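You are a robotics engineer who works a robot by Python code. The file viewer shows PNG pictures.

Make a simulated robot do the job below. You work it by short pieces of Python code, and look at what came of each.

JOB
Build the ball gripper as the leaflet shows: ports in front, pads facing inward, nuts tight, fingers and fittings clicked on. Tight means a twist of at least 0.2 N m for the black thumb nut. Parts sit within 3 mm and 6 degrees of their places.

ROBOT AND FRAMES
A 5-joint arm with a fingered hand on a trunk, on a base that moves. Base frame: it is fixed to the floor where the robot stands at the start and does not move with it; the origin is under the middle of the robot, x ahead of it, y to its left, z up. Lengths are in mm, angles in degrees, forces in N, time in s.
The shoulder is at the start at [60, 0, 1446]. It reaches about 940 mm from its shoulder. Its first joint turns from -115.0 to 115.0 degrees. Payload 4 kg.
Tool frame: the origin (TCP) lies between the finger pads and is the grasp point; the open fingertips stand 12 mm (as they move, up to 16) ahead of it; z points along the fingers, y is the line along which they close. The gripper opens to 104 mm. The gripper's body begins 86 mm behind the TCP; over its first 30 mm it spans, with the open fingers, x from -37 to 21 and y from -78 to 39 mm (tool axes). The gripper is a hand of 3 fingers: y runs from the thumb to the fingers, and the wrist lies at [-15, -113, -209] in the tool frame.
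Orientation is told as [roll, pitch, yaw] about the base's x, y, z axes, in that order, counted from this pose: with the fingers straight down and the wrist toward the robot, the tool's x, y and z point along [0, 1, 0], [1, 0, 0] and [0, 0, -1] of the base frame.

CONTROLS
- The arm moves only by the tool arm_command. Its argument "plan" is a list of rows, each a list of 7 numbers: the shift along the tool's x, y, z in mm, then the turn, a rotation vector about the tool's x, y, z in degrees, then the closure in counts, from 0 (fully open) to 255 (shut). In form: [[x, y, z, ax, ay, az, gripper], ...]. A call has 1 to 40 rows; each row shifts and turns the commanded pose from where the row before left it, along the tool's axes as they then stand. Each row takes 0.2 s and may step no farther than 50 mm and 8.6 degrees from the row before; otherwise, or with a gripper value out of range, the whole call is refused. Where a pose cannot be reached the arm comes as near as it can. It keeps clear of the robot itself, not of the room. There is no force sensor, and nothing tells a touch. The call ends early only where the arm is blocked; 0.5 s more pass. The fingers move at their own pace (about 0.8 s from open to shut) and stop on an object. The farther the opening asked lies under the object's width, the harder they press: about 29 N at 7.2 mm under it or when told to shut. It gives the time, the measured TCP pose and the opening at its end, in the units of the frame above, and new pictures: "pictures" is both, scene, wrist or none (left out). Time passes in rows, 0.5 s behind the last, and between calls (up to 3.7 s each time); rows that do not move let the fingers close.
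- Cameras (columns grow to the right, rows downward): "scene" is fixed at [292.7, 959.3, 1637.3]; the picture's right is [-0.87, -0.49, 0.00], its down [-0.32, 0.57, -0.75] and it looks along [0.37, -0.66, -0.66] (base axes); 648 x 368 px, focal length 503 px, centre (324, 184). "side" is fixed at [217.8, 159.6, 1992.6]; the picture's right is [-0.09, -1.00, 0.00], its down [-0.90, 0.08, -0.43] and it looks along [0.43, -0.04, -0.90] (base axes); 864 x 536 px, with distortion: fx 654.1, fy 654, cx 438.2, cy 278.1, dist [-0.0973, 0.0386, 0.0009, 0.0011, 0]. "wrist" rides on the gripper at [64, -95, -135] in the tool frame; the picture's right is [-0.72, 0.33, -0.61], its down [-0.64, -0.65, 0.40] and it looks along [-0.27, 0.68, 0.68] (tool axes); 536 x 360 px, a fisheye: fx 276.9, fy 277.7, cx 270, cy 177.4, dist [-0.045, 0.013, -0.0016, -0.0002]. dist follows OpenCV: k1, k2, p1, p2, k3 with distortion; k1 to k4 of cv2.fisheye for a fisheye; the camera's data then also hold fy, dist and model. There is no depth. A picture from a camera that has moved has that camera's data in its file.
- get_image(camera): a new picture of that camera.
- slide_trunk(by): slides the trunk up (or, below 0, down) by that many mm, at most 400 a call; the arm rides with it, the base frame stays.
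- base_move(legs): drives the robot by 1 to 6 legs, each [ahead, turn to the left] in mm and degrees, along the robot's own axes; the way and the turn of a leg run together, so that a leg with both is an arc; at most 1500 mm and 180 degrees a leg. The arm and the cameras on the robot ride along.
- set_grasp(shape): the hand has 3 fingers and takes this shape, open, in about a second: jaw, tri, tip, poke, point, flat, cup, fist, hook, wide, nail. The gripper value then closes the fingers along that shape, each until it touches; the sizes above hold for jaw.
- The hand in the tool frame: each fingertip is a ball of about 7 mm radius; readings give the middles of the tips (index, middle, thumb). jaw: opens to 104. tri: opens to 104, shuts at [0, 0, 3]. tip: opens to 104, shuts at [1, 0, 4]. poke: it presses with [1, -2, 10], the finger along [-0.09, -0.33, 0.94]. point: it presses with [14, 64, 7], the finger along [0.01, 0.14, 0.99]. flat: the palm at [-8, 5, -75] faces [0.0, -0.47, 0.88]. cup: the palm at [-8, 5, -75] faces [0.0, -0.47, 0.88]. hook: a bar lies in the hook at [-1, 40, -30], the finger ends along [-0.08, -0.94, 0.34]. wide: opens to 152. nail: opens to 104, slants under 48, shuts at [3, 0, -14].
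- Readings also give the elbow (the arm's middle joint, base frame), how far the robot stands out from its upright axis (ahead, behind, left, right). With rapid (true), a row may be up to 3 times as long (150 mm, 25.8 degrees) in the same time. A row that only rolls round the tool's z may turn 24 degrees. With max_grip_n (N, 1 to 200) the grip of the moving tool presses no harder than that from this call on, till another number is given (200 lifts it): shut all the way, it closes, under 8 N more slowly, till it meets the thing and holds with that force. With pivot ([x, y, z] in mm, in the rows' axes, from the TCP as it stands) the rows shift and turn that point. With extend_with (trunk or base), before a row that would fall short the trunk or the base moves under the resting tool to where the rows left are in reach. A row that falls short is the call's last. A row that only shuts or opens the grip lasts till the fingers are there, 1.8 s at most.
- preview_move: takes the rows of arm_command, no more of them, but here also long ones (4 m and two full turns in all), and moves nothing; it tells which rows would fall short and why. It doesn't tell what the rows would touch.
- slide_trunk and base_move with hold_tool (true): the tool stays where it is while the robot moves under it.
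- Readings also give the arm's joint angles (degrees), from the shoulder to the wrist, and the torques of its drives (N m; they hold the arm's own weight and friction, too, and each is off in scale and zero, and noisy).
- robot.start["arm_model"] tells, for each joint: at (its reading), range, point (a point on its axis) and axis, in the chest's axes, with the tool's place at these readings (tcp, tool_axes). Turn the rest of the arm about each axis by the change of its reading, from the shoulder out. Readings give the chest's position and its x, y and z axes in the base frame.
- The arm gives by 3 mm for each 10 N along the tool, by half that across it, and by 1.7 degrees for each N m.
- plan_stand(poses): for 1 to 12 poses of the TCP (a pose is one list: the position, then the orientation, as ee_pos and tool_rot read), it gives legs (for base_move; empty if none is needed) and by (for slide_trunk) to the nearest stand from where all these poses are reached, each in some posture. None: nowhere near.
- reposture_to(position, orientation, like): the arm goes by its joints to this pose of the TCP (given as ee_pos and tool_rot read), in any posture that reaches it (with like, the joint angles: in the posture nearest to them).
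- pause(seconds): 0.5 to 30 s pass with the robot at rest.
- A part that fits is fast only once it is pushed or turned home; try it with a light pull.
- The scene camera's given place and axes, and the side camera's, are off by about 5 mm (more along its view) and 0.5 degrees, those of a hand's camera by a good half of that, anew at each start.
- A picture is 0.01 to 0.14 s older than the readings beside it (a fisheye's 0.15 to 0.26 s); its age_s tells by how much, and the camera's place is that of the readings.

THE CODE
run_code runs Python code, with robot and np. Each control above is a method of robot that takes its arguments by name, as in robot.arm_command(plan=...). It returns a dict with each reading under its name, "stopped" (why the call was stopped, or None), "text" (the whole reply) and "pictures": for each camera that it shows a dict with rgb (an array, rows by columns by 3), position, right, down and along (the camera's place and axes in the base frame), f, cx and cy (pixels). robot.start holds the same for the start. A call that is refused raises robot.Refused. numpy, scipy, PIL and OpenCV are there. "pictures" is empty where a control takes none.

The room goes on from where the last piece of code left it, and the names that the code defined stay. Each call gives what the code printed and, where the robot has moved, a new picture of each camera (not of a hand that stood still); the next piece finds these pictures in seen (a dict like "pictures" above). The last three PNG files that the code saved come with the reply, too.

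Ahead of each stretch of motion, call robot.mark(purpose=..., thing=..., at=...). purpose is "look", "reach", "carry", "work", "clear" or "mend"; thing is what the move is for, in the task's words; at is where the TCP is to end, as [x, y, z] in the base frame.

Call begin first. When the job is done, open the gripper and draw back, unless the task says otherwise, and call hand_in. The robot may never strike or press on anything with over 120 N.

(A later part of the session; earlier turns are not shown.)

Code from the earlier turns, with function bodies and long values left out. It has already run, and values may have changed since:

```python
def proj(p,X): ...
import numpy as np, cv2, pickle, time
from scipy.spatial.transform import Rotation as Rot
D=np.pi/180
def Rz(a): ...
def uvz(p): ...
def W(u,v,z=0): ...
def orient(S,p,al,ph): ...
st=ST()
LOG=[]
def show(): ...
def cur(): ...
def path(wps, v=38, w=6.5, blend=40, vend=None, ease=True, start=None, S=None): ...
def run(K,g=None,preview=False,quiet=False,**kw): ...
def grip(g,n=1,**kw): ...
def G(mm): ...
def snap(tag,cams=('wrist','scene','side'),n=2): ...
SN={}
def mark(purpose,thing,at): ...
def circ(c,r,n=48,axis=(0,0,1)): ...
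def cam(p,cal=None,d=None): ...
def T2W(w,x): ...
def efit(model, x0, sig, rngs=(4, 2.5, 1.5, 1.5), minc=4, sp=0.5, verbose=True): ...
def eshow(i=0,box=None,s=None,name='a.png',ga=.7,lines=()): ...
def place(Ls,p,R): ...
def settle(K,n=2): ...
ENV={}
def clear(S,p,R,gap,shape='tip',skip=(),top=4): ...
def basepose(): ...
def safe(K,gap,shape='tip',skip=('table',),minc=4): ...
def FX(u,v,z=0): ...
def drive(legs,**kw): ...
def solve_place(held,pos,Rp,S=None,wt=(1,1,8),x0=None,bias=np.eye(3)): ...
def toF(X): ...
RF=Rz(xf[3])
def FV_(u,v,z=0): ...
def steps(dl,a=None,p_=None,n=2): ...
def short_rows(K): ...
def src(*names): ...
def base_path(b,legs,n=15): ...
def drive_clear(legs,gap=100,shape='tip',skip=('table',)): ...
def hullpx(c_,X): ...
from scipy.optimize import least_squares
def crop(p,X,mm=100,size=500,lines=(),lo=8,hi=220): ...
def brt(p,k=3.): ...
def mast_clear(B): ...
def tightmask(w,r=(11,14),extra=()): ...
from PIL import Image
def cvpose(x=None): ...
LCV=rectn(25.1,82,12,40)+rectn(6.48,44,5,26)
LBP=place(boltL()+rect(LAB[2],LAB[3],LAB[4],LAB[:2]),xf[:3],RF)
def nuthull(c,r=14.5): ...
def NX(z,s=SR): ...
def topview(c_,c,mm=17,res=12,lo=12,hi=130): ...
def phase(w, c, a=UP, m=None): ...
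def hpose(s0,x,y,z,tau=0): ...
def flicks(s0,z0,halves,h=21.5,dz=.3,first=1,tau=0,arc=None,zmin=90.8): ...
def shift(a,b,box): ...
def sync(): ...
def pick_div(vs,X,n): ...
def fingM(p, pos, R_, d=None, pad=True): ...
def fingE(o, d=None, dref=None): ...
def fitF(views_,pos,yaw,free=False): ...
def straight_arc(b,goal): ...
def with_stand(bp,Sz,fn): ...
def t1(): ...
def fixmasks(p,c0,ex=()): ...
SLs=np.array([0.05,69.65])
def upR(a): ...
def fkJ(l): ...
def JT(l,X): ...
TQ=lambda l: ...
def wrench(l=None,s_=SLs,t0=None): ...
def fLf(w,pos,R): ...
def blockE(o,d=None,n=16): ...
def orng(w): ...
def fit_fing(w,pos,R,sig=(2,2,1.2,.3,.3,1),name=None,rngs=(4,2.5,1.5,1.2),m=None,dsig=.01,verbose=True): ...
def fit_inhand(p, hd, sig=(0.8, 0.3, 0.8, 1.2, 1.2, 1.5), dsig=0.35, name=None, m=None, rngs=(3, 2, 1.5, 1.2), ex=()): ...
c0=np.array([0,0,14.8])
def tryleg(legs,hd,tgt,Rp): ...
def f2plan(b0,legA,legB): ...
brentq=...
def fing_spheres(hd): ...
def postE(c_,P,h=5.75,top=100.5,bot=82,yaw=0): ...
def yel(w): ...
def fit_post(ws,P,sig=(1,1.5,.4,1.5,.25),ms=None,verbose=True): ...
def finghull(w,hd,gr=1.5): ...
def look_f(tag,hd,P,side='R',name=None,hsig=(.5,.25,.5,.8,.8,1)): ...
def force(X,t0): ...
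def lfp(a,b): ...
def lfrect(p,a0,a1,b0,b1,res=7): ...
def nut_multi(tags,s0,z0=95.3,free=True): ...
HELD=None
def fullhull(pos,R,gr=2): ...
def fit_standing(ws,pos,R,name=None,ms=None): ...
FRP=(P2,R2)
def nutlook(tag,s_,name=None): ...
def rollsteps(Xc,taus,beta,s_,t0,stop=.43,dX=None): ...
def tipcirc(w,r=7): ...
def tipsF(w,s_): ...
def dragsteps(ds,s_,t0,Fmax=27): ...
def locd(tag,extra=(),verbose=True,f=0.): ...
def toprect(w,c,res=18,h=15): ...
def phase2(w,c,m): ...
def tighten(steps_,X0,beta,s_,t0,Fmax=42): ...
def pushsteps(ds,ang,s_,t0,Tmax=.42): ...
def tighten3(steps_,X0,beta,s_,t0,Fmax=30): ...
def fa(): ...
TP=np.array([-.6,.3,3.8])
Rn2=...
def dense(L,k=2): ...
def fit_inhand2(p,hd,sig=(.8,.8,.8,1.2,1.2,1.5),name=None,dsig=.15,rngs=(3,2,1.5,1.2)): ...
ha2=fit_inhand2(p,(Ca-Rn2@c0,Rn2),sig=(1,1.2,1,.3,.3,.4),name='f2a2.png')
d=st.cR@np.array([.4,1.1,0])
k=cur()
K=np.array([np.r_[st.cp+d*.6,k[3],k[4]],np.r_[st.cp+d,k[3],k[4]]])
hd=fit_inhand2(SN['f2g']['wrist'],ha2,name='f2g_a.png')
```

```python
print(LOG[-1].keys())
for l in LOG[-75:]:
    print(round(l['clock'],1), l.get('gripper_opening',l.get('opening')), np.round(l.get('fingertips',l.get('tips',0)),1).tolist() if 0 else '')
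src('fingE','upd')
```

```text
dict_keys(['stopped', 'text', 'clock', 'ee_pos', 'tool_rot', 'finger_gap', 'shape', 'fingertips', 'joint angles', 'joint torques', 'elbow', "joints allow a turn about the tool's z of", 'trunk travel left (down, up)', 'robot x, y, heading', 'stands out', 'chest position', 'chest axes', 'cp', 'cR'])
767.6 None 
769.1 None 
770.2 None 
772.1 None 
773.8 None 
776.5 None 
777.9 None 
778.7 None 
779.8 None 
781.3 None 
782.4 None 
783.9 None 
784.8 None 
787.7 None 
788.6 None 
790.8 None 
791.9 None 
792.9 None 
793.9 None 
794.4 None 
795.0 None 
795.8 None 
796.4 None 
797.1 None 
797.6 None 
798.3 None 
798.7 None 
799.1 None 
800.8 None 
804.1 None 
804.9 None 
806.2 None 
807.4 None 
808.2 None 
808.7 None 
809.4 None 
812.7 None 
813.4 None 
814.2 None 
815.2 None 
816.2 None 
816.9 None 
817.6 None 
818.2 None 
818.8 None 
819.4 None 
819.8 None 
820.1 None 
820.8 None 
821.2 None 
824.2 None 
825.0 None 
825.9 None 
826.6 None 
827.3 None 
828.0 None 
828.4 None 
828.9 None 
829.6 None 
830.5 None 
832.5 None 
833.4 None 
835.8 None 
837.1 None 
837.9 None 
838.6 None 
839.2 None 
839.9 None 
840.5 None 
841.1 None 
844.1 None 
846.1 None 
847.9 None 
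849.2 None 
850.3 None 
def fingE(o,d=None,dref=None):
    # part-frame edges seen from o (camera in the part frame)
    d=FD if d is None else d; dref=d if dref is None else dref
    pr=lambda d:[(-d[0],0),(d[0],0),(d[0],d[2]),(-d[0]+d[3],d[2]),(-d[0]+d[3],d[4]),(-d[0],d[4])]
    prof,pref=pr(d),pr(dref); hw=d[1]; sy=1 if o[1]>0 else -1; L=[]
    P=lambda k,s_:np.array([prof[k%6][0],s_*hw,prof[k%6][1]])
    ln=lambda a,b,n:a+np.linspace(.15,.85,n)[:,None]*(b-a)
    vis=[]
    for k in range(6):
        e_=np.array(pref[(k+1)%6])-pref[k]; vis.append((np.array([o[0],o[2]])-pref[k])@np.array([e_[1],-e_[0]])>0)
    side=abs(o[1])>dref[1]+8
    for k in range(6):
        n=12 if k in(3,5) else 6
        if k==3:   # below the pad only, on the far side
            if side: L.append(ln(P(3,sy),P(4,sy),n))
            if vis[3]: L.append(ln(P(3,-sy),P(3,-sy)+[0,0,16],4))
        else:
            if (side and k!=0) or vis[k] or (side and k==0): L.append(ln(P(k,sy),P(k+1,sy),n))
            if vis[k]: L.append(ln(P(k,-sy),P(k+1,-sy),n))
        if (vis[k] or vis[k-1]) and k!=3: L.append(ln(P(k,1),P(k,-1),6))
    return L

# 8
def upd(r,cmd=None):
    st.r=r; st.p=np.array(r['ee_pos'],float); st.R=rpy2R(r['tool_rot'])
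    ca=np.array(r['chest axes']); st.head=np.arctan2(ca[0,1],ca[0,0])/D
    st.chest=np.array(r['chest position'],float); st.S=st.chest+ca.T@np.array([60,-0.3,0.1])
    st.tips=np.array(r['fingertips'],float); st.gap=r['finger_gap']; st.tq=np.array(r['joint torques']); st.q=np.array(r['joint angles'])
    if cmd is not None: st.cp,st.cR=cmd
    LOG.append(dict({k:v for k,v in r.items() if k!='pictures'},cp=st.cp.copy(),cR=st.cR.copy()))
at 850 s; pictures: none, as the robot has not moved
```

```python
for l in LOG[-110:]:
    if l['shape']=='tri': print(round(l['clock'],1), l['finger_gap'], uvz(np.array(l['ee_pos'])).round(), l['fingertips'])
```

```text
755.0 96.0 [552. 290. 949.] [[8.1, 57.1, 3.1], [-8.7, 54.1, 5.0], [-0.2, -59.1, 2.4]]
758.0 39.6 [552. 290. 926.] [[7.8, 26.0, 4.3], [-8.8, 27.3, 4.4], [0.3, -26.0, 3.1]]
760.3 16.2 [552. 290. 926.] [[7.6, 13.8, 2.9], [-8.8, 14.2, 4.2], [0.3, -17.1, 3.3]]
761.7 14.6 [552. 292. 926.] [[9.1, 13.5, 3.4], [-9.5, 14.3, 3.7], [-3.3, -16.4, 1.2]]
763.1 13.4 [551. 291. 927.] [[6.9, 12.2, 2.7], [-14.7, 10.4, 3.1], [-0.6, -14.5, 1.8]]
767.6 40.4 [571. 378. 818.] [[8.8, 26.1, 4.2], [-9.1, 25.6, 3.9], [-0.7, -27.1, 3.2]]
769.1 23.2 [568. 377. 818.] [[8.0, 18.9, 4.5], [-9.2, 18.7, 3.5], [-0.4, -20.1, 3.3]]
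770.2 15.5 [568. 377. 818.] [[7.8, 15.7, 3.0], [-8.3, 16.2, 4.3], [0.6, -15.4, 2.2]]
772.1 15.4 [570. 376. 976.] [[7.8, 15.7, 3.0], [-8.3, 16.2, 4.3], [0.6, -15.4, 2.2]]
773.8 15.4 [628. 475. 977.] [[7.8, 15.7, 3.0], [-8.3, 16.2, 4.3], [0.6, -15.4, 2.2]]
776.5 15.4 [552. 189. 962.] [[7.8, 15.7, 3.0], [-8.3, 16.2, 4.3], [0.6, -15.4, 2.2]]
777.9 15.4 [550. 188. 953.] [[7.8, 15.7, 3.0], [-8.3, 16.2, 4.3], [0.6, -15.4, 2.2]]
778.7 15.4 [552. 189. 951.] [[7.8, 15.7, 3.0], [-8.3, 16.2, 4.3], [0.6, -15.4, 2.2]]
779.8 15.5 [550. 190. 944.] [[7.8, 15.7, 3.0], [-8.9, 15.5, 4.2], [-0.3, -14.4, 3.4]]
781.3 16.1 [552. 189. 933.] [[9.2, 15.2, 2.7], [-9.6, 15.0, 3.6], [-0.3, -14.4, 3.4]]
782.4 16.6 [552. 190. 931.] [[9.2, 15.2, 2.7], [-8.5, 15.4, 2.1], [-0.2, -14.5, 2.3]]
783.9 15.4 [552. 190. 935.] [[9.2, 15.2, 2.7], [-7.2, 15.4, 4.0], [-0.5, -14.5, 3.7]]
784.8 15.3 [552. 191. 934.] [[9.2, 15.2, 2.7], [-6.8, 14.9, 3.1], [0.7, -14.9, 2.0]]
787.7 46.7 [552. 151. 945.] [[9.2, 30.4, 3.8], [-7.9, 30.6, 3.8], [0.1, -31.5, 3.1]]
833.4 92.9 [551. 292. 949.] [[8.2, 57.5, 2.5], [-8.8, 55.4, 3.8], [-0.1, -58.7, 1.2]]
835.8 30.2 [546. 291. 927.] [[8.8, 22.8, 4.1], [-8.9, 23.2, 4.5], [0.0, -22.8, 2.1]]
837.1 17.8 [546. 291. 927.] [[9.5, 14.4, 3.7], [-8.7, 17.9, 2.4], [0.5, -10.2, 2.1]]
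837.9 12.1 [547. 291. 928.] [[8.9, 13.8, 4.3], [-10.5, 13.2, 3.3], [-0.7, -7.8, 1.3]]
838.6 11.9 [547. 291. 928.] [[8.9, 13.8, 4.3], [-10.5, 13.2, 3.3], [-0.8, -7.9, 0.7]]
839.2 11.4 [547. 290. 927.] [[10.1, 12.3, 4.5], [-10.5, 13.2, 3.3], [-1.6, -8.2, 0.8]]
839.9 10.9 [546. 291. 926.] [[11.1, 13.9, 3.5], [-10.2, 11.5, 1.8], [-2.2, -7.1, 0.6]]
840.5 10.8 [546. 291. 925.] [[11.1, 13.4, 4.3], [-10.2, 11.5, 1.8], [-2.2, -7.5, -0.5]]
841.1 8.1 [547. 279. 927.] [[8.4, 12.2, 2.9], [-8.7, 6.4, -0.1], [-4.2, 2.8, -2.0]]
844.1 39.5 [393. 246. 913.] [[8.9, 27.1, 4.2], [-8.4, 27.1, 4.8], [0.0, -27.6, 2.8]]
846.1 39.5 [454. 341. 913.] [[8.9, 27.1, 4.2], [-8.4, 27.1, 4.8], [0.0, -27.6, 2.8]]
847.9 39.5 [449. 349. 817.] [[8.9, 27.1, 4.2], [-8.4, 27.1, 4.8], [0.0, -27.6, 2.8]]
849.2 22.4 [451. 350. 816.] [[8.2, 19.0, 3.8], [-9.7, 18.4, 4.6], [-0.4, -20.4, 2.4]]
850.3 14.2 [451. 350. 816.] [[6.6, 14.9, 3.6], [-7.9, 14.9, 4.1], [0.0, -15.6, 3.2]]
at 850 s; pictures: none, as the robot has not moved
```

```python
ENV.pop('f2'); HELD=fing_spheres(hd)
k=cur(); p1=st.cp.copy(); p1[2]=908
K=settle(path([(p1,k[3],k[4])],v=30),1)
ok=safe(K[2:],16,'tri'); print(short_rows(K))
tgtL=FX(.5,29.8,82.5); RpL=RF@Rz(-90)
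L=brentq(lambda L:tryleg([(L,45)],hd,tgtL,RpL)[1][1][2],-800,-300); print(L,tryleg([(L,45)],hd,tgtL,RpL))
if ok:
    mark('carry','orange finger',tgtL+[0,0,14.8])
    run(K)
    snap('f2h',('wrist',),1)
    hd=fit_inhand2(SN['f2h']['wrist'],hd,name='f2h_a.png'); HELD=fing_spheres(hd)
    L=brentq(lambda L:tryleg([(L,45)],hd,tgtL,RpL)[1][1][2],-800,-300); print(L,tryleg([(L,45)],hd,tgtL,RpL))
    print(drive_clear([(L,45)],16,'tri'), mast_clear(base_path(basepose(),[(L,45)])))
```

```text
clear [(56.8, 'baseplate', 'held', 0), (63.1, 'ledge', 'index', 0), (65.6, 'stack', 'index', 0), (65.7, 'silLp', 'index', 0)] reach 312 n 4 OK (array([104.,  81., 139., -85.,  27.]), array([104.,  85., 144., -85.,  27.]))
([], 'every row is in reach')
-584.9799430576167 (array([ 65.4, -55.2,  94.9]), (array([  61.,    5., 1366.]), array([ 0., -0., -0.]), array([ 71.,  66., 107., -34.,  29.]), 475))
t 851.8 stop=None p [522.8 224.4 907.4] uvz [447.52 351.28 907.4 ] err(uvz) [-1.76  1.89 -0.6 ] erot [-0.01 -0.06 -0.16] gap 13.6
   al,ph,psi,off [ 40.15  27.2  -68.55  -0.06] S [ 276.79  533.77 1366.1 ] head 35.0 q [103.6  81.5 143.7 -85.3  27.2] tq [ -0.83 -11.74   3.11  -0.8    0.06] tips [[9.2, 13.9, 3.9], [-7.8, 15.0, 3.8], [-2.2, -15.7, 3.0]]
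ctr [-1.65  0.15  2.91] rot [ 1.1   0.31 -3.4 ] dims [-0.25  0.03 -0.07 -0.12  0.04] sd [0.22 0.38 0.45 0.29 0.08 0.23] n [147]
-537.4706862713888 (array([ 79.4, -11.1,  94.9]), (array([  75.,   49., 1366.]), array([ 0., -0., -0.]), array([ 75.,  65., 112., -39.,  29.]), 449))
([(66.0, 'stack', 'index'), (73.3, 'silLp', 'index')], 118.2, array([ 79.37, -11.11,  94.88])) 110.7
at 852 s; pictures: scene, wrist, side, f2h_a.png
```

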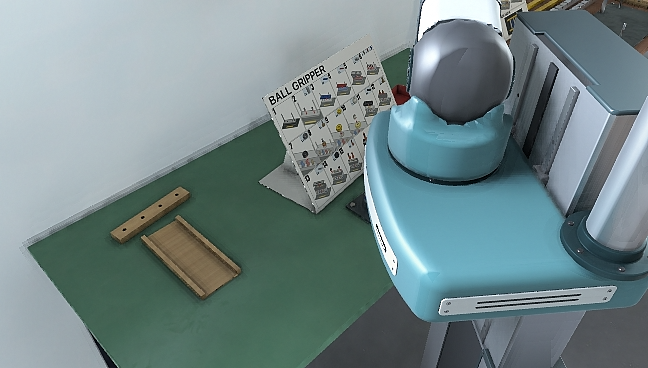

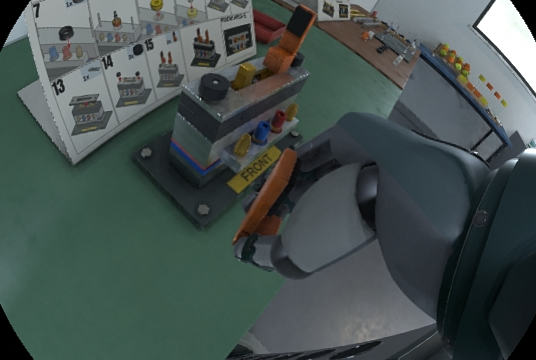

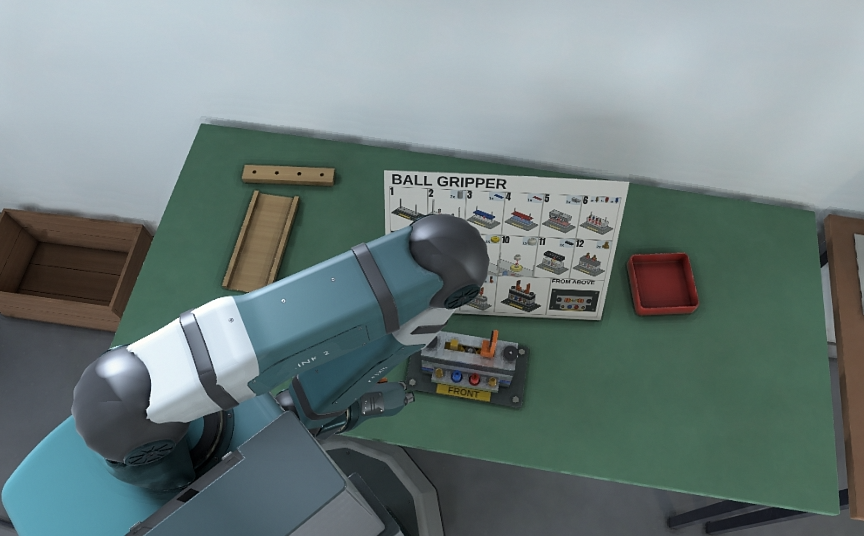

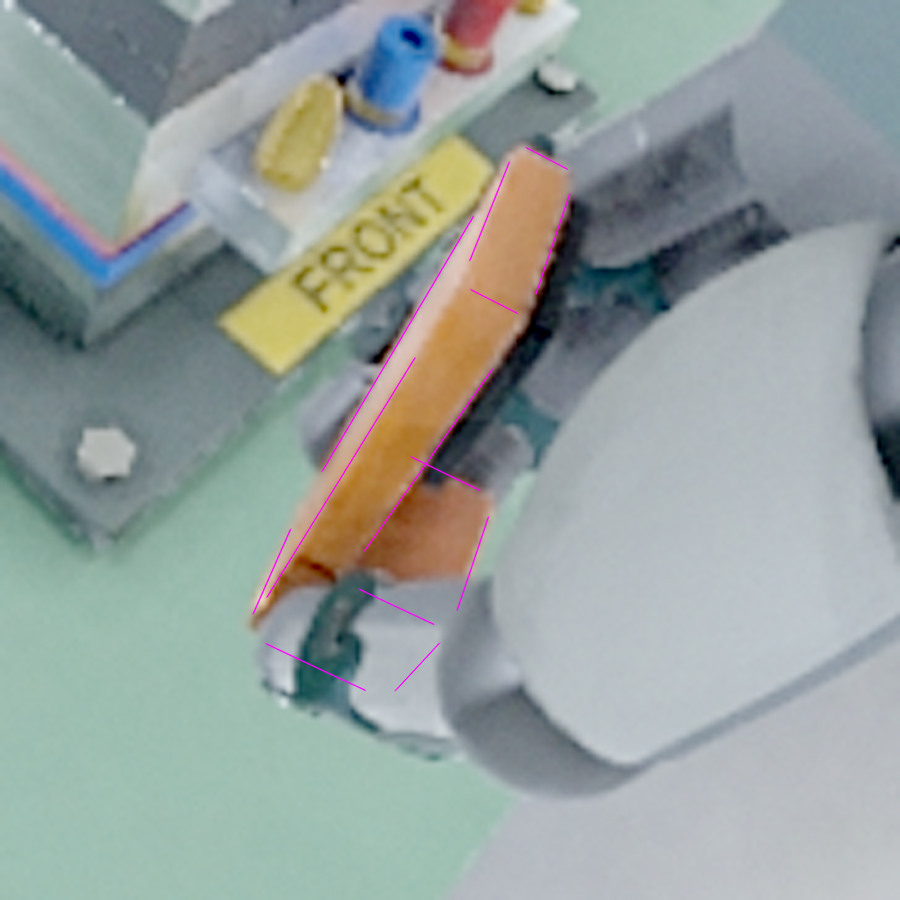

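```python
print(Rot.from_matrix(hd[1]@Rn2.T).as_rotvec()/D)
mark('carry','orange finger',tgtL+[0,0,14.8])
drive([(-540,45)])
gl,a,p_,e=solve_place(hd,tgtL,RpL,wt=(5,5,1)); print(uvz(gl),a,p_,e)
snap('f2i',('wrist','side'),1)
h2=fit_inhand2(SN['f2i']['wrist'],hd,name='f2i_a.png')
```

```text
[ 2.04 -2.26 -2.54]
t 855.5 stop=None p [316.5 -56.3 906.1] uvz [320.33  26.98 906.1 ] err(uvz) [ 0.82  0.83 -0.29] erot [0.02 0.07 0.04] gap 14.1
   al,ph,psi,off [ 40.06  27.28 -23.68  -0.07] S [  69.48   36.06 1365.89] head 79.7 q [103.6  81.6 143.6 -85.3  27.2] tq [ -0.25 -11.99   3.35  -0.74   0.04] tips [[9.0, 15.2, 4.1], [-7.0, 14.9, 2.8], [1.2, -16.3, 2.6]]
base [ 74.   -23.77  94.61] cmd off [ 40.13  27.   -24.09   0.15]
[552.52 251.51 934.47] 41.7602406622727 28.693614497263308 [-0.02  0.05  1.04]
ctr [-0.67  0.9   2.9 ] rot [-0.07  0.14  0.49] dims [-0.34  0.08 -0.02  0.    0.04] sd [0.21 0.39 0.45 0.29 0.08 0.23] n [152]
at 856 s; pictures: scene, wrist, side, f2i_a.png
```

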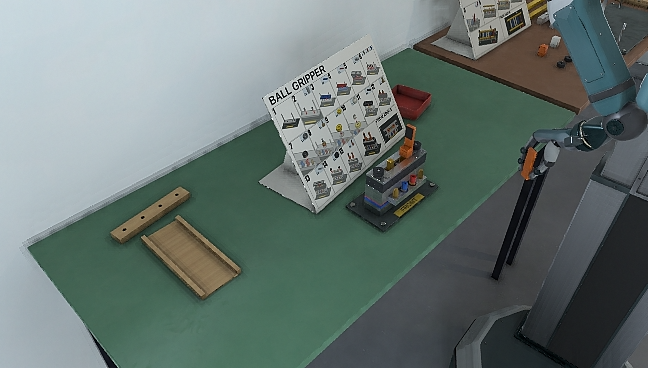

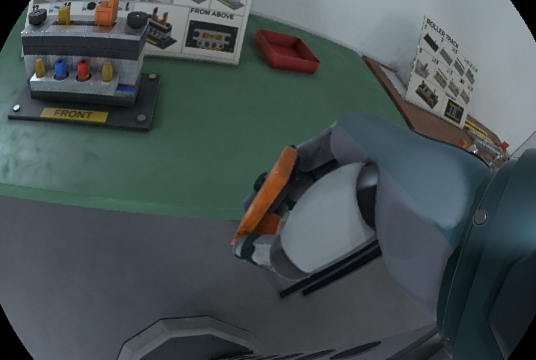

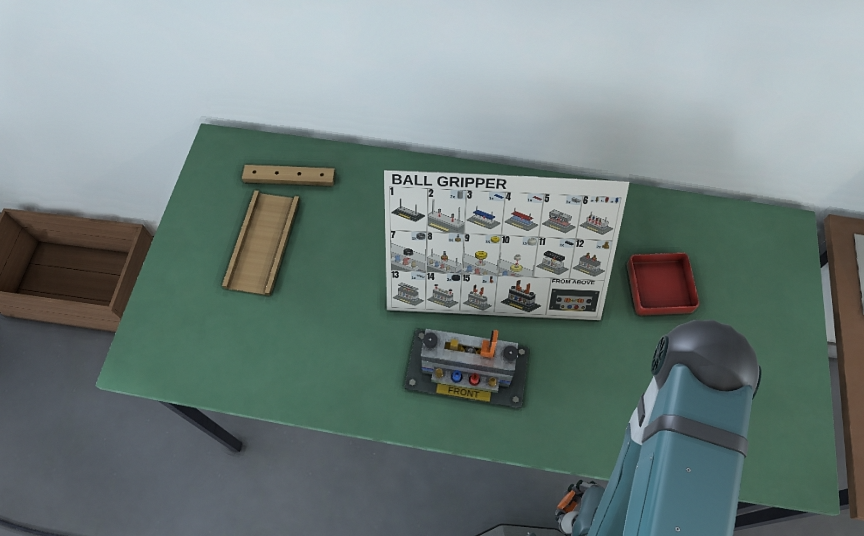

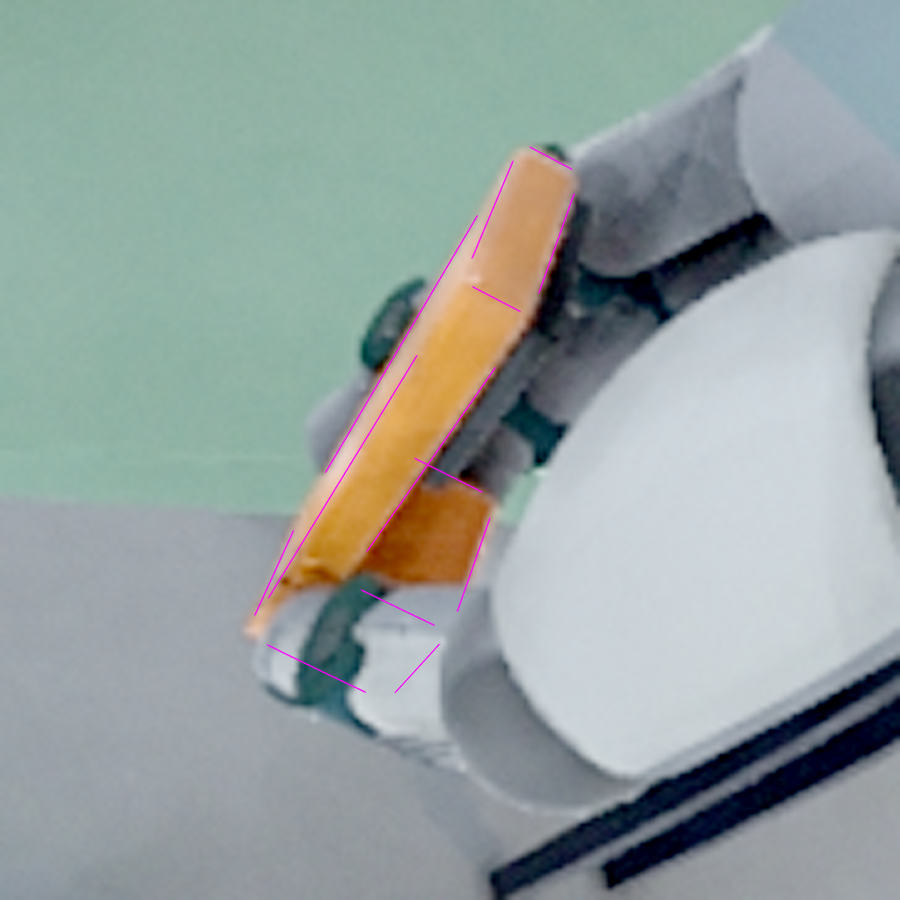

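```python
hd=((hd[0]+h2[0])/2,Rot.from_matrix([hd[1],h2[1]]).mean().as_matrix()); HELD=fing_spheres(hd)
gl,a,p_,e=solve_place(hd,FX(.2,30,110),RpL,wt=(5,5,1)); print(uvz(gl),a,p_,e)
for via in [(470,262,975),(480,255,975),(490,258,972),(460,250,975)]:
    K=settle(path([(W(*via),a,p_),(gl,a,p_)],blend=60),3)
    safe(K,15,'tri')
K2=steps([(0,0,0)]); 
glb,ab,pb,_=solve_place(hd,FX(.2,30,80),RpL,wt=(5,5,1))
print(clear(st.S,glb,orient(st.S,glb,ab,pb)[0],15,'tri',('table','postL','stack'),6))
print(clear(st.S,glb+[0,0,4],orient(st.S,glb,ab,pb)[0],46,'tri',('table','postL'),6))
print({k:ENV[k] for k in('postL','fRblock','fRblade','nutL')})
```

```text
[551.83 251.27 961.8 ] 41.77165699924986 28.55838142781699 [-0.02  0.04  0.91]
clear [(8.0, 'postL', 'held', 11), (22.8, 'nutL', 'held', 11), (26.9, 'fRblade', 'middle', 10), (28.0, 'stack', 'held', 11)] reach 443 n 15 OK (array([ 71.,  58., 114., -84.,  27.]), array([101.,  80., 144., -36.,  29.]))
clear [(8.0, 'postL', 'held', 11), (22.8, 'nutL', 'held', 11), (26.2, 'fRblade', 'middle', 10), (28.0, 'stack', 'held', 11)] reach 443 n 15 OK (array([ 72.,  58., 114., -84.,  27.]), array([101.,  80., 144., -36.,  29.]))
clear [(8.0, 'postL', 'held', 10), (22.8, 'nutL', 'held', 10), (26.1, 'fRblade', 'middle', 7), (28.0, 'stack', 'held', 10)] reach 443 n 14 OK (array([ 72.,  58., 114., -84.,  27.]), array([101.,  80., 144., -36.,  29.]))
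clear [(8.0, 'postL', 'held', 11), (22.8, 'nutL', 'held', 11), (25.3, 'fRblade', 'middle', 10), (28.0, 'stack', 'held', 11)] reach 443 n 15 OK (array([ 72.,  57., 114., -84.,  27.]), array([101.,  80., 144., -36.,  29.]))
([(11.9, 'fRblade', 'palm'), (12.5, 'nutL', 'index'), (24.8, 'fRblock', 'middle'), (39.6, 'silLp', 'held'), (41.9, 'bluep', 'held'), (51.9, 'redp', 'held')], {'q': array([ -5.87,  65.26, 110.37, -37.4 ,  28.56]), 'R': array([[ 0.26,  0.96,  0.11],
       [ 0.91, -0.29,  0.3 ],
       [ 0.32,  0.02, -0.95]]), 'w': array([ 462.58,   56.69, 1123.15]), 'el': array([ 398.61,   50.11, 1473.97]), 'psi': np.float64(5.87060553602553), 'd': np.float64(457.85660000311486)})
([(2.0, 'stack', 'held'), (14.7, 'fRblade', 'palm'), (14.8, 'nutL', 'held'), (31.4, 'fRblock', 'middle'), (41.8, 'silLp', 'thumb'), (43.6, 'bluep', 'thumb')], {'q': array([ -5.87,  64.59, 110.83, -37.19,  28.56]), 'R': array([[ 0.26,  0.96,  0.11],
       [ 0.91, -0.29,  0.3 ],
       [ 0.32,  0.02, -0.95]]), 'w': array([ 462.58,   56.69, 1127.15]), 'el': array([ 397.34,   49.98, 1477.73]), 'psi': np.float64(5.87060553602553), 'd': np.float64(455.7484913100793)})
{'postL': (array([598.34, 100.83, 921.38]), array([[ 0.97,  0.26,  0.  ],
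       [-0.26,  0.97, -0.  ],
       [-0.  ,  0.  ,  1.  ]]), array([ 6,  6, 13])), 'fRblock': (array([582.4 ,  41.12, 928.88]), array([[ 0.97,  0.26,  0.  ],
       [-0.26,  0.97, -0.  ],
       [-0.  ,  0.  ,  1.  ]]), array([11.2, 11.2, 12.2])), 'fRblade': (array([580.88,  35.42, 967.88]), array([[ 0.97,  0.26,  0.  ],
       [-0.26,  0.97, -0.  ],
       [-0.  ,  0.  ,  1.  ]]), array([11.2,  5.3, 27.5])), 'nutL': (array([608.38, 139.03, 921.88]), array([[ 0.97,  0.26,  0.  ],
       [-0.26,  0.97, -0.  ],
       [-0.  ,  0.  ,  1.  ]]), [12.3, 12.3, 7.5])}
at 856 s; pictures: none, as the robot has not moved
```

```python
K=settle(path([(W(485,257,973),a,p_),(gl,a,p_)],blend=60),3)
ok=safe(K,15,'tri'); sr=short_rows(K); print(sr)
if ok and not sr[0]:
    mark('carry','orange finger',tgtL+[0,0,14.8])
    run(K)
    tq0=TQ(LOG[-1])
    snap('f2j',('wrist','side','scene'),1)
    p=SN['f2j']['wrist']; w0=cam(p)
    w=locd('f2j',extra=[[finghull(w0,hd)]])
    im1=eshow(0,name='f2j_loc.png',s=3,box=(10,60,330,340))
src('fullhull','nuthull','locc')
```

```text
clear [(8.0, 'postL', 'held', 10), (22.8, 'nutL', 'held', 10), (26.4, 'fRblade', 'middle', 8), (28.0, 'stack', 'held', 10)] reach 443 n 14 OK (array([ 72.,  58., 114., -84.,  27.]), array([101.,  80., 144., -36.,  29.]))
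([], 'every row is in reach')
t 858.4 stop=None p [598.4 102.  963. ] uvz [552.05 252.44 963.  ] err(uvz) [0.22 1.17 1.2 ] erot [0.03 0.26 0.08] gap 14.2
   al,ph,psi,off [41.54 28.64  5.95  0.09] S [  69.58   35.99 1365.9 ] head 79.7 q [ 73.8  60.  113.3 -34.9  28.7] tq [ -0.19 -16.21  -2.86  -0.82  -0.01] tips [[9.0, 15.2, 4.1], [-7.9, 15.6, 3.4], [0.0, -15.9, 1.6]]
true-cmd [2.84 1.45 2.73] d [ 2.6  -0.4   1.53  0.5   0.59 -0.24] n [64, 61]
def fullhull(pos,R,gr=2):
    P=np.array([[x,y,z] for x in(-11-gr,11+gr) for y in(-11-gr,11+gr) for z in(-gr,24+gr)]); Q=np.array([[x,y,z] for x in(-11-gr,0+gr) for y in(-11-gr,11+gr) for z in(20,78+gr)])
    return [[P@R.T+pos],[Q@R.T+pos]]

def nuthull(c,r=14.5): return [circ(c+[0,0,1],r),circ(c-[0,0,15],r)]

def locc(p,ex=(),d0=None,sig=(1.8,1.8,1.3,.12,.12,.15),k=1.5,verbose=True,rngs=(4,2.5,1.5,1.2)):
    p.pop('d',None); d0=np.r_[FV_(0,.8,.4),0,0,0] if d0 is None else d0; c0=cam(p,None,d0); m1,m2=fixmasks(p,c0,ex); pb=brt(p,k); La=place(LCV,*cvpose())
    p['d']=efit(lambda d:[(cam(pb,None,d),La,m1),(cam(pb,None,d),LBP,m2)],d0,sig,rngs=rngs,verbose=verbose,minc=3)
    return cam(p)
at 858 s; pictures: scene, wrist, side, f2j_loc.png
```

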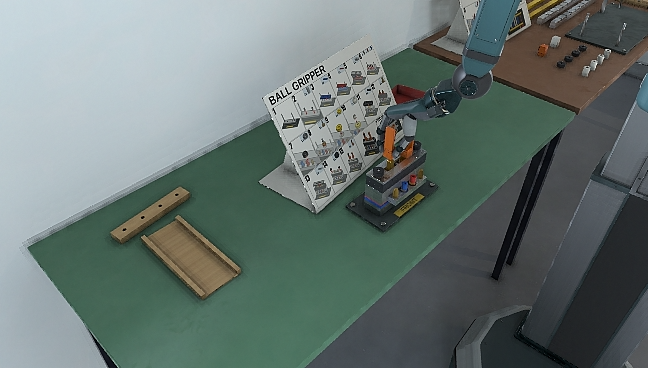

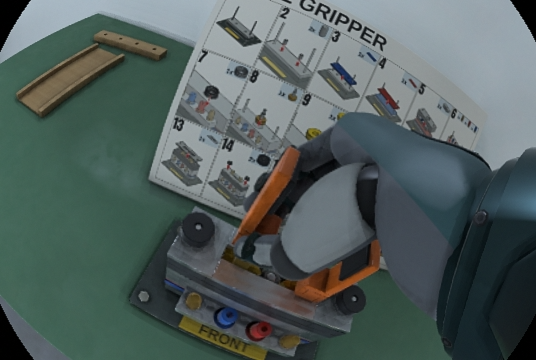

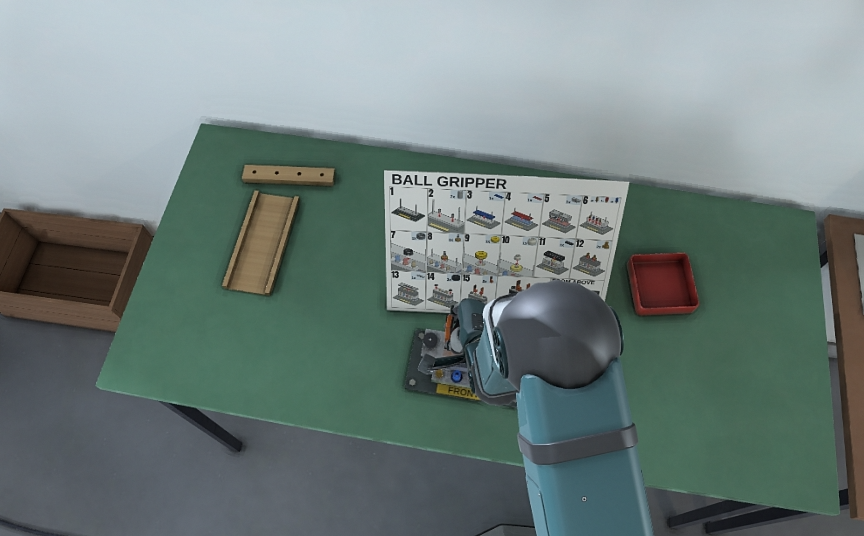

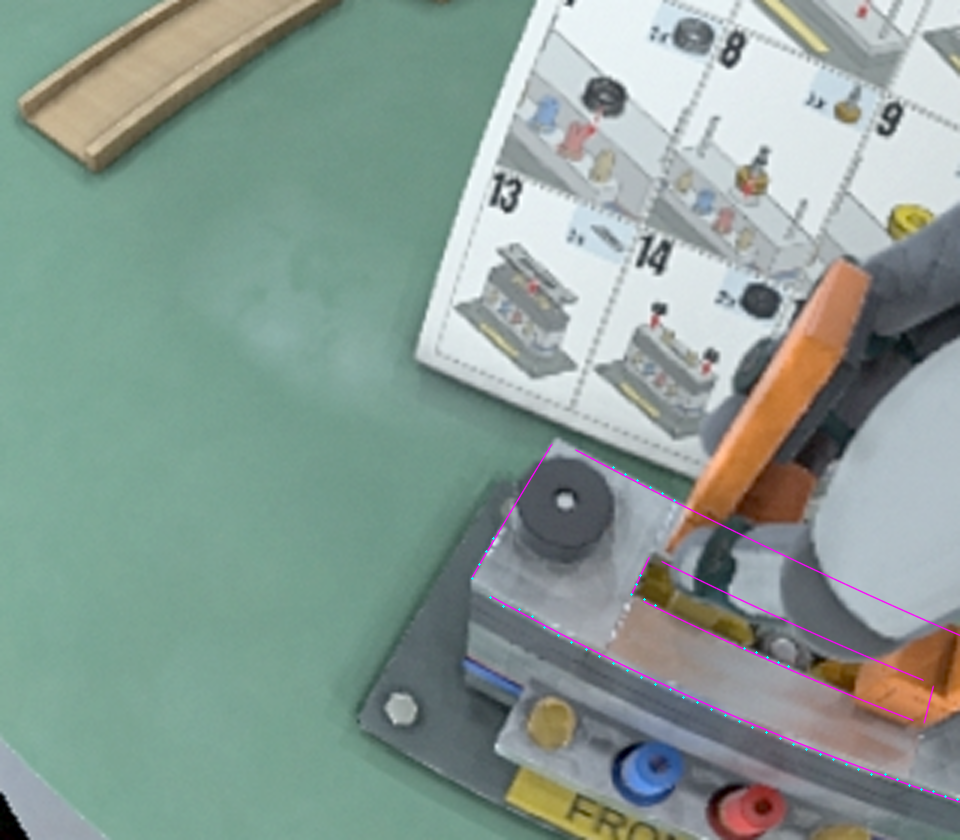

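```python
src('efit','fixmasks','crop','eshow','tightmask','postE','toolpose','place','brt')
ws=[]
for tag in ('f2h','f2i'):
    p=SN[tag]['wrist']; w0=cam(p)
    ww=locd(tag,extra=[[finghull(w0,hd)]]); ws.append(ww)
    P=fit_post([ww],[.1,30],sig=(.3,1.5,.3,1.5,.15))
    Image.fromarray(crop(ww,FX(0,0,90),90,900,lines=list(efit.M[0][1])+list(place(LCV,*cvpose())),lo=10,hi=200)).save(tag+'_post.png')
```

```text
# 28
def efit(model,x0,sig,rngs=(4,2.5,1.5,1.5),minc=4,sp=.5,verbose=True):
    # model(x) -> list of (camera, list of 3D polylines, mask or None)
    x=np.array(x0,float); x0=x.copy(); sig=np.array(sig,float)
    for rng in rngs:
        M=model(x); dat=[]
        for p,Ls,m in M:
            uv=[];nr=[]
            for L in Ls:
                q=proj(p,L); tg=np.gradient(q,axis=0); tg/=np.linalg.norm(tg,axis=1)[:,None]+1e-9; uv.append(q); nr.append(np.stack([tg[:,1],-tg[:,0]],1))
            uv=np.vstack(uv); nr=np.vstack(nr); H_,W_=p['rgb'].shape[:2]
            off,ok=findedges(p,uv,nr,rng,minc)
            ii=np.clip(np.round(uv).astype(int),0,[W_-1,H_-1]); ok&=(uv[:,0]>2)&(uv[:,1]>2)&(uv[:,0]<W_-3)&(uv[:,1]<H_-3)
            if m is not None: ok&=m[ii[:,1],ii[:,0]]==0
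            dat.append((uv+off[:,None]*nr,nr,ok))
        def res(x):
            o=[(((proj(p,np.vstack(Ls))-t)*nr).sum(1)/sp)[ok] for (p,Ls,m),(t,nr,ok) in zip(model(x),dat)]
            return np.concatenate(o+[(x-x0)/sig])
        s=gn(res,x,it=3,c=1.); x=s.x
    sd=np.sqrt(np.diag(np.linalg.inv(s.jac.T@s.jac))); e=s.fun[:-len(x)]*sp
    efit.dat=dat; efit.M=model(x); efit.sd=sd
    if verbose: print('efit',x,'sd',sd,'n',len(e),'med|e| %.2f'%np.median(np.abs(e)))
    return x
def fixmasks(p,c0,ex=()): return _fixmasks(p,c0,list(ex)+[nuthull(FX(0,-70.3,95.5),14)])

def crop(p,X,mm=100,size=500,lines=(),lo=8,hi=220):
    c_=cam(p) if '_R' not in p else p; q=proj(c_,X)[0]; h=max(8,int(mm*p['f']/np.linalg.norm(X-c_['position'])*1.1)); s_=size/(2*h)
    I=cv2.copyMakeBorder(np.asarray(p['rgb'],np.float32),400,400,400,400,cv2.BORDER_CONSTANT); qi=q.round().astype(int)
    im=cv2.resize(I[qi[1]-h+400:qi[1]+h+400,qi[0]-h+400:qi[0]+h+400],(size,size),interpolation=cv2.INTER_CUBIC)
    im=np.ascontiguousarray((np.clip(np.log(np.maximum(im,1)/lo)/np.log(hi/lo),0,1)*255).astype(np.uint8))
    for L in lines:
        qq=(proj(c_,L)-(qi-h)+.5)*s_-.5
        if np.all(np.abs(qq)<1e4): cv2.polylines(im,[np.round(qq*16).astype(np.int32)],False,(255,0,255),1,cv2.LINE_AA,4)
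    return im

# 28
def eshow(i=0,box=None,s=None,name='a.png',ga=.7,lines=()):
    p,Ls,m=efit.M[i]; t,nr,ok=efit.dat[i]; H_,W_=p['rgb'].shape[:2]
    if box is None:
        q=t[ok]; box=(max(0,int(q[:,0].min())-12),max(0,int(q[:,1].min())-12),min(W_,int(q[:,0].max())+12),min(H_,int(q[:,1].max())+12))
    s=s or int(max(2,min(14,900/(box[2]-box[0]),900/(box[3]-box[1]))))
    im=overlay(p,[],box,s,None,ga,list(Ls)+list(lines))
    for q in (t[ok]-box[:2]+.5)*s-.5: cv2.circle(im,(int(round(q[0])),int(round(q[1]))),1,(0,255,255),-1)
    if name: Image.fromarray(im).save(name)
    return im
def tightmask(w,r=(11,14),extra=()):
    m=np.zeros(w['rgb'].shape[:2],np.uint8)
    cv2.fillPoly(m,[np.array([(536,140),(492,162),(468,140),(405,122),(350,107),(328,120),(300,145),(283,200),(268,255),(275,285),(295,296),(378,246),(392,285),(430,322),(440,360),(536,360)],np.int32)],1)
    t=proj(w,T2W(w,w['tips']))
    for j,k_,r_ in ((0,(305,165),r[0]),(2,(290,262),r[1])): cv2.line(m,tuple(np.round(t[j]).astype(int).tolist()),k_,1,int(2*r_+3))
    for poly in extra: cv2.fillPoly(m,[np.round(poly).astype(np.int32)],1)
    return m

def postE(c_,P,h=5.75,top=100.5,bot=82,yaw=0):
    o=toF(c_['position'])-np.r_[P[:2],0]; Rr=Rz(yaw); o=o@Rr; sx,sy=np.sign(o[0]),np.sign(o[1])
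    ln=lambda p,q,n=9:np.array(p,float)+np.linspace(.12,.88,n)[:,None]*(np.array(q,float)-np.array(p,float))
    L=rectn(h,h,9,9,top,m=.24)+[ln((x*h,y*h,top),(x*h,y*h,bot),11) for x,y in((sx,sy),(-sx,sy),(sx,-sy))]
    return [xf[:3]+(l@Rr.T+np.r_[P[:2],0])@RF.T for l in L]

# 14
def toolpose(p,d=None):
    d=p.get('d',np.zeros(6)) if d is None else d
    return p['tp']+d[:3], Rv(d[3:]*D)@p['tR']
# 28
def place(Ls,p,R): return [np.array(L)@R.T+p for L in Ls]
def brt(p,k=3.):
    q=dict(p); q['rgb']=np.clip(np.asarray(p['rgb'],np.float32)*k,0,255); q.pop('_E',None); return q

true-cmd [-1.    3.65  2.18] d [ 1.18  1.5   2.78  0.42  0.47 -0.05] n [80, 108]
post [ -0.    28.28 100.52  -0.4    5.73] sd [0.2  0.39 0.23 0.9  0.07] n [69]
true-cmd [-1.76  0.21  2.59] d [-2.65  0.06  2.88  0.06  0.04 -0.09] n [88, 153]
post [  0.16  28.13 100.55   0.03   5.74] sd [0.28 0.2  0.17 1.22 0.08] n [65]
at 858 s; pictures: f2h_post.png, f2i_post.png
```

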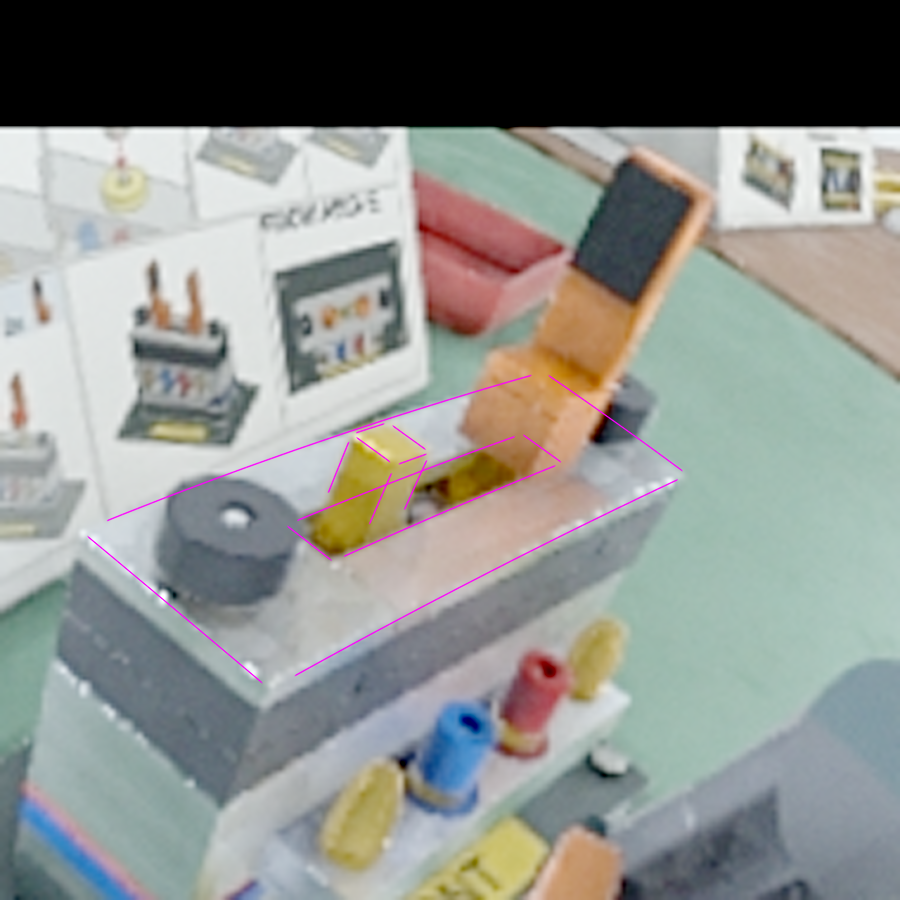

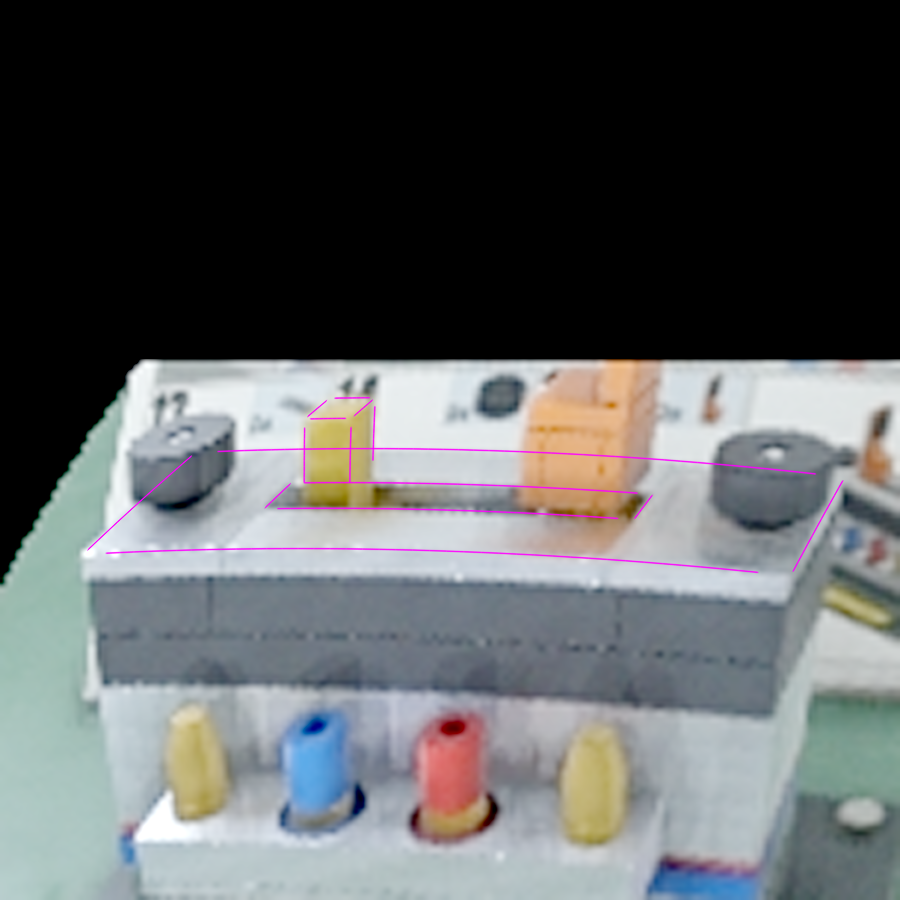

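```python
tags=list(SN.keys()); print(tags[-50:])
for t in tags[-60:]:
    if 'side' in SN[t]:
        ps=SN[t]['side']; c_=cam(ps); q=proj(c_,FX(0,29,97))[0]; I=np.asarray(ps['rgb'],float)
        x0,y0=int(round(q[0])),int(round(q[1])); sub=I[y0-9:y0+10,x0-10:x0+11]
        yel=np.clip((sub[...,0]+sub[...,1])/2-sub[...,2]-15,0,None)
        yy,xx=np.mgrid[-9:10,-10:11]
        print(t,q.round(1),'yel',round(yel.sum()),(round((yel*xx).sum()/max(yel.sum(),1)+x0,2),round((yel*yy).sum()/max(yel.sum(),1)+y0,2)))
```

```text
['nL_a', 'nL_b', 'nL_c', 'nL_d', 'nL_e', 'nL_f', 'f1_a', 'f1_b', 'f1_c', 'f1_d', 'f1_e', 'f1_f', 'f1_g', 'f1_h', 'f1_i', 'f1_j', 'f1_k', 'f1_l', 'nR_a', 'nR_b', 'nR_c', 'nR_d', 'nR_e', 'nR_f', 'nL_g', 'nL_h', 'nL_i', 'nL_j', 'nL_k', 'nL_l', 'nL_m', 'nL_n', 'nL_o', 'nL_p', 'nL_q', 'nL_r', 'nL_s', 'nL_t', 'nL_u', 'nL_v', 'nL_w', 'f2_0', 'f2_1', 'f2_2', 'f2_a', 'f2z', 'f2g', 'f2h', 'f2i', 'f2j']
nL_a [453.  342.6] yel 0 (np.float64(453.0), np.float64(343.0))
f1_c [453.  342.6] yel 3658 (np.float64(453.83), np.float64(344.03))
f1_d [453.  342.6] yel 3950 (np.float64(453.23), np.float64(344.13))
f1_e [453.  342.6] yel 0 (np.float64(453.0), np.float64(343.0))
f2_0 [453.  342.6] yel 0 (np.float64(453.0), np.float64(343.0))
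f2_2 [453.  342.6] yel 4164 (np.float64(454.18), np.float64(344.46))
f2z [453.  342.6] yel 4390 (np.float64(453.71), np.float64(344.51))
f2i [453.  342.6] yel 4200 (np.float64(454.15), np.float64(344.45))
f2j [453.  342.6] yel 872 (np.float64(446.9), np.float64(336.19))
at 858 s; pictures: none, as the robot has not moved
```

```python
def ymap(t):
    I=np.asarray(SN[t]['side']['rgb'],np.float32); return ((I[...,0]+I[...,1])/2-I[...,2])/(I.mean(2)+20)
from scipy import ndimage as ndi
def reg(t1,t2,box):
    A=ymap(t1); B=ymap(t2); yy,xx=np.mgrid[box[1]:box[3],box[0]:box[2]]
    f=lambda x:(x[2]*ndi.map_coordinates(B,[yy+x[1],xx+x[0]],order=3)+x[3]-A[yy,xx]).ravel()
    return least_squares(f,[0.1,0.1,1,0],diff_step=None).x.round(2)
for t1 in('f1_c','f1_d'):
    for t2 in('f1_d','f2_2','f2z','f2i'): print(t1,t2,reg(t1,t2,(447,336,461,347)))
ims=[]
for t in('f1_c','f1_d','f2_2','f2i'):
    c_=cam(SN[t]['side']); ims.append(crop(c_,FX(0,20,90),45,450,lines=postE(c_,[.1,30]),lo=10,hi=220))
Image.fromarray(np.vstack([np.hstack(ims[:2]),np.hstack(ims[2:])])).save('post_side_cmp.png')
for t in ('f1_b','f1_c','f1_d','f1_e','f1_f','f1_l','f2_0','f2_1','f2_2','f2_a'):
    p=SN[t].get('wrist')
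    if p is None: continue
    c_=cam(p); print(t,uvz(p['tp']).round(),proj(c_,FX(0,30,100)).round(),p.get('d'))
```

```text
f1_c f1_d [0.16 0.13 0.88 0.  ]
f1_c f2_2 [1.21 0.36 0.85 0.  ]
f1_c f2z [0.42 0.34 0.8  0.02]
f1_c f2i [0.91 0.31 0.84 0.01]
f1_d f1_d [ 0.  0.  1. -0.]
f1_d f2_2 [1.31 0.17 0.98 0.01]
f1_d f2z [1.23 0.17 0.94 0.02]
f1_d f2i [1.13 0.18 0.97 0.01]
f1_b [568. 377. 818.] [[441. 426.]] None
f1_c [570. 376. 976.] [[223. 387.]] None
f1_e [552. 189. 962.] [[171. 169.]] [2.15 1.53 1.24 0.4  0.33 0.18]
f1_f [550. 188. 953.] [[179. 159.]] [ 0.59  0.28  1.95  0.37  0.07 -0.04]
f1_l [552. 151. 945.] [[112. 154.]] [ 0.16  1.26 -0.15  0.3   0.24  0.39]
f2_1 [393. 246. 913.] [[197.  58.]] [0.26 1.81 3.8  0.04 0.5  0.45]
f2_2 [454. 341. 913.] [[245.  77.]] [-1.11  0.78  3.11  0.23  0.48 -0.17]
f2_a [449. 349. 817.] [[289. -19.]] [ 0.08  3.84  2.68  0.25  0.38 -0.03]
at 858 s; pictures: post_side_cmp.png
```

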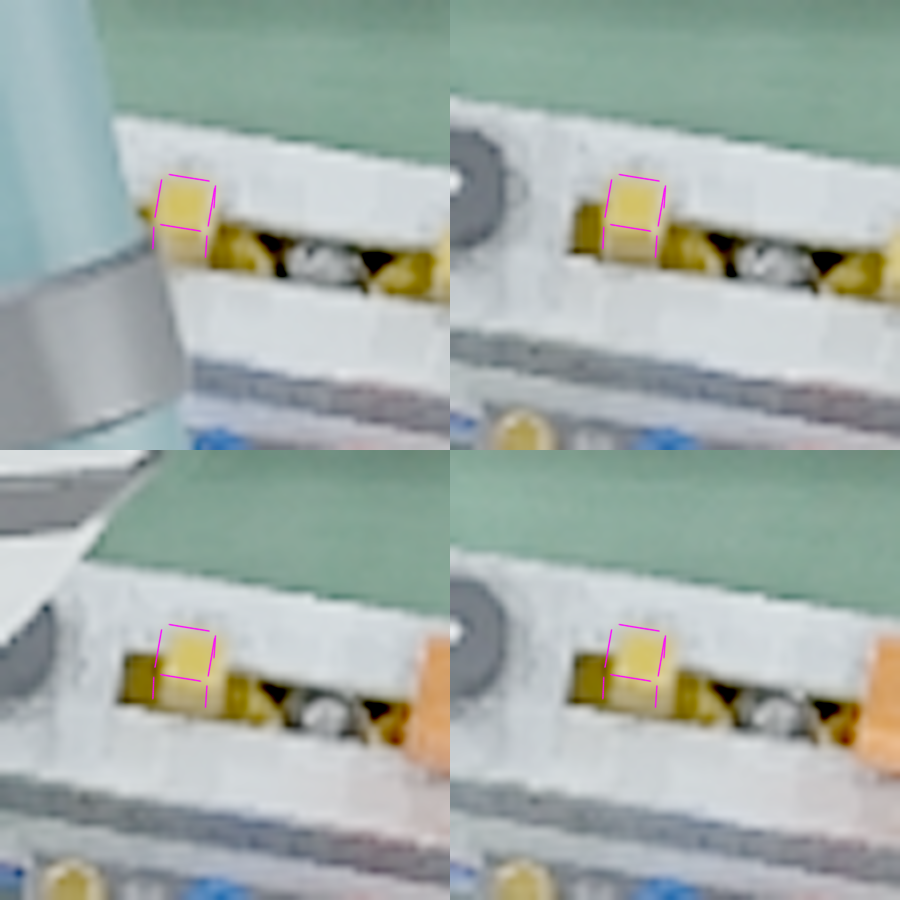

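```python
PL=np.array([.1,28.15,100.5])
def locx(tag,hd,d0=None,sig=(2,2,1.5,.35,.35,.35),name=None,fr=True):
    p=SN[tag]['wrist']; p.pop('d',None)
    if d0 is None: d0=np.r_[FV_(1,.3,1.2),np.array([.3,.3,0])]
    c_=cam(p,None,d0); ex=fullhull(*FRP)+[nuthull(FX(0,70,95.5))]+[[finghull(c_,hd)]]
    m1,m2=fixmasks(p,c_,ex); pb=brt(p,1.5); La=place(LCV,*cvpose())
    mt=tightmask(c_,r=(9,15),extra=[hullpx(c_,[finghull(c_,hd,1.)])])
    Ln=[circ(FX(SLs[0],SLs[1],95.3),12)]
    o=(c_['position']-FRP[0])@FRP[1]; Lf=place(dense(fingE(o)),*FRP)
    def mdl(d):
        cc=cam(pb,None,d); return [(cc,La,m1),(cc,LBP,m2),(cc,Ln,mt)]+([(cc,Lf,mt)] if fr else [])
    p['d']=efit(mdl,d0,sig,rngs=(4,2.5,1.5,1.2),verbose=False,minc=3); w=cam(p)
    print('true-cmd',(toF(w['tp'])-toF(w['cp'])).round(2),'d',p['d'].round(2),'sd',efit.sd.round(2),'n',[int(d_[2].sum()) for d_ in efit.dat])
    if name: Image.fromarray(crop(w,FX(0,15,85),95,1000,lines=list(La)+Ln+list(Lf)+list(LBP)+postE(w,PL),lo=10,hi=200)).save(name)
    return w
def rep(w,h):
    o=T2W(w,h[0]); Rp=w['tR']@h[1]
    print('block bottom F',toF(o).round(2),'off post',(toF(o)-PL).round(2),'rot F',(RF.T@Rot.from_matrix(Rp@RpL.T).as_rotvec()/D).round(2))
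w=locd('f2j',extra=[[finghull(cam(SN['f2j']['wrist']),hd)]]); rep(w,hd)
w=locx('f2j',hd,fr=False); rep(w,hd)
w=locx('f2j',hd,name='f2j_x.png'); rep(w,hd)
h3=fit_inhand2(SN['f2j']['wrist'],hd,name='f2j_h.png'); rep(w,h3)
```

```text
true-cmd [2.84 1.45 2.73] d [ 2.6  -0.4   1.53  0.5   0.59 -0.24] n [64, 61]
block bottom F [  2.74  31.56 112.72] off post [ 2.64  3.41 12.22] rot F [0.41 0.97 0.75]
true-cmd [2.23 1.68 2.51] d [ 2.07 -0.02  1.31  0.37  0.4  -0.13] sd [0.23 0.14 0.35 0.09 0.09 0.08] n [54, 60, 43]
block bottom F [  2.2   31.77 112.51] off post [ 2.1   3.62 12.01] rot F [0.33 0.75 0.85]
true-cmd [1.33 1.28 3.27] d [ 1.1  -0.18  2.07  0.44  0.07 -0.13] sd [0.09 0.13 0.15 0.08 0.05 0.07] n [46, 60, 39, 93]
block bottom F [  1.4   31.42 113.27] off post [ 1.3   3.27 12.77] rot F [0.49 0.45 0.86]
ctr [-1.36  0.65  2.75] rot [0.34 0.45 1.47] dims [-0.27  0.02 -0.06 -0.06  0.06] sd [0.21 0.39 0.45 0.31 0.08 0.23] n [145]
block bottom F [  1.32  31.3  113.36] off post [ 1.22  3.15 12.86] rot F [ 0.99  1.22 -0.42]
at 858 s; pictures: f2j_x.png, f2j_h.png
```

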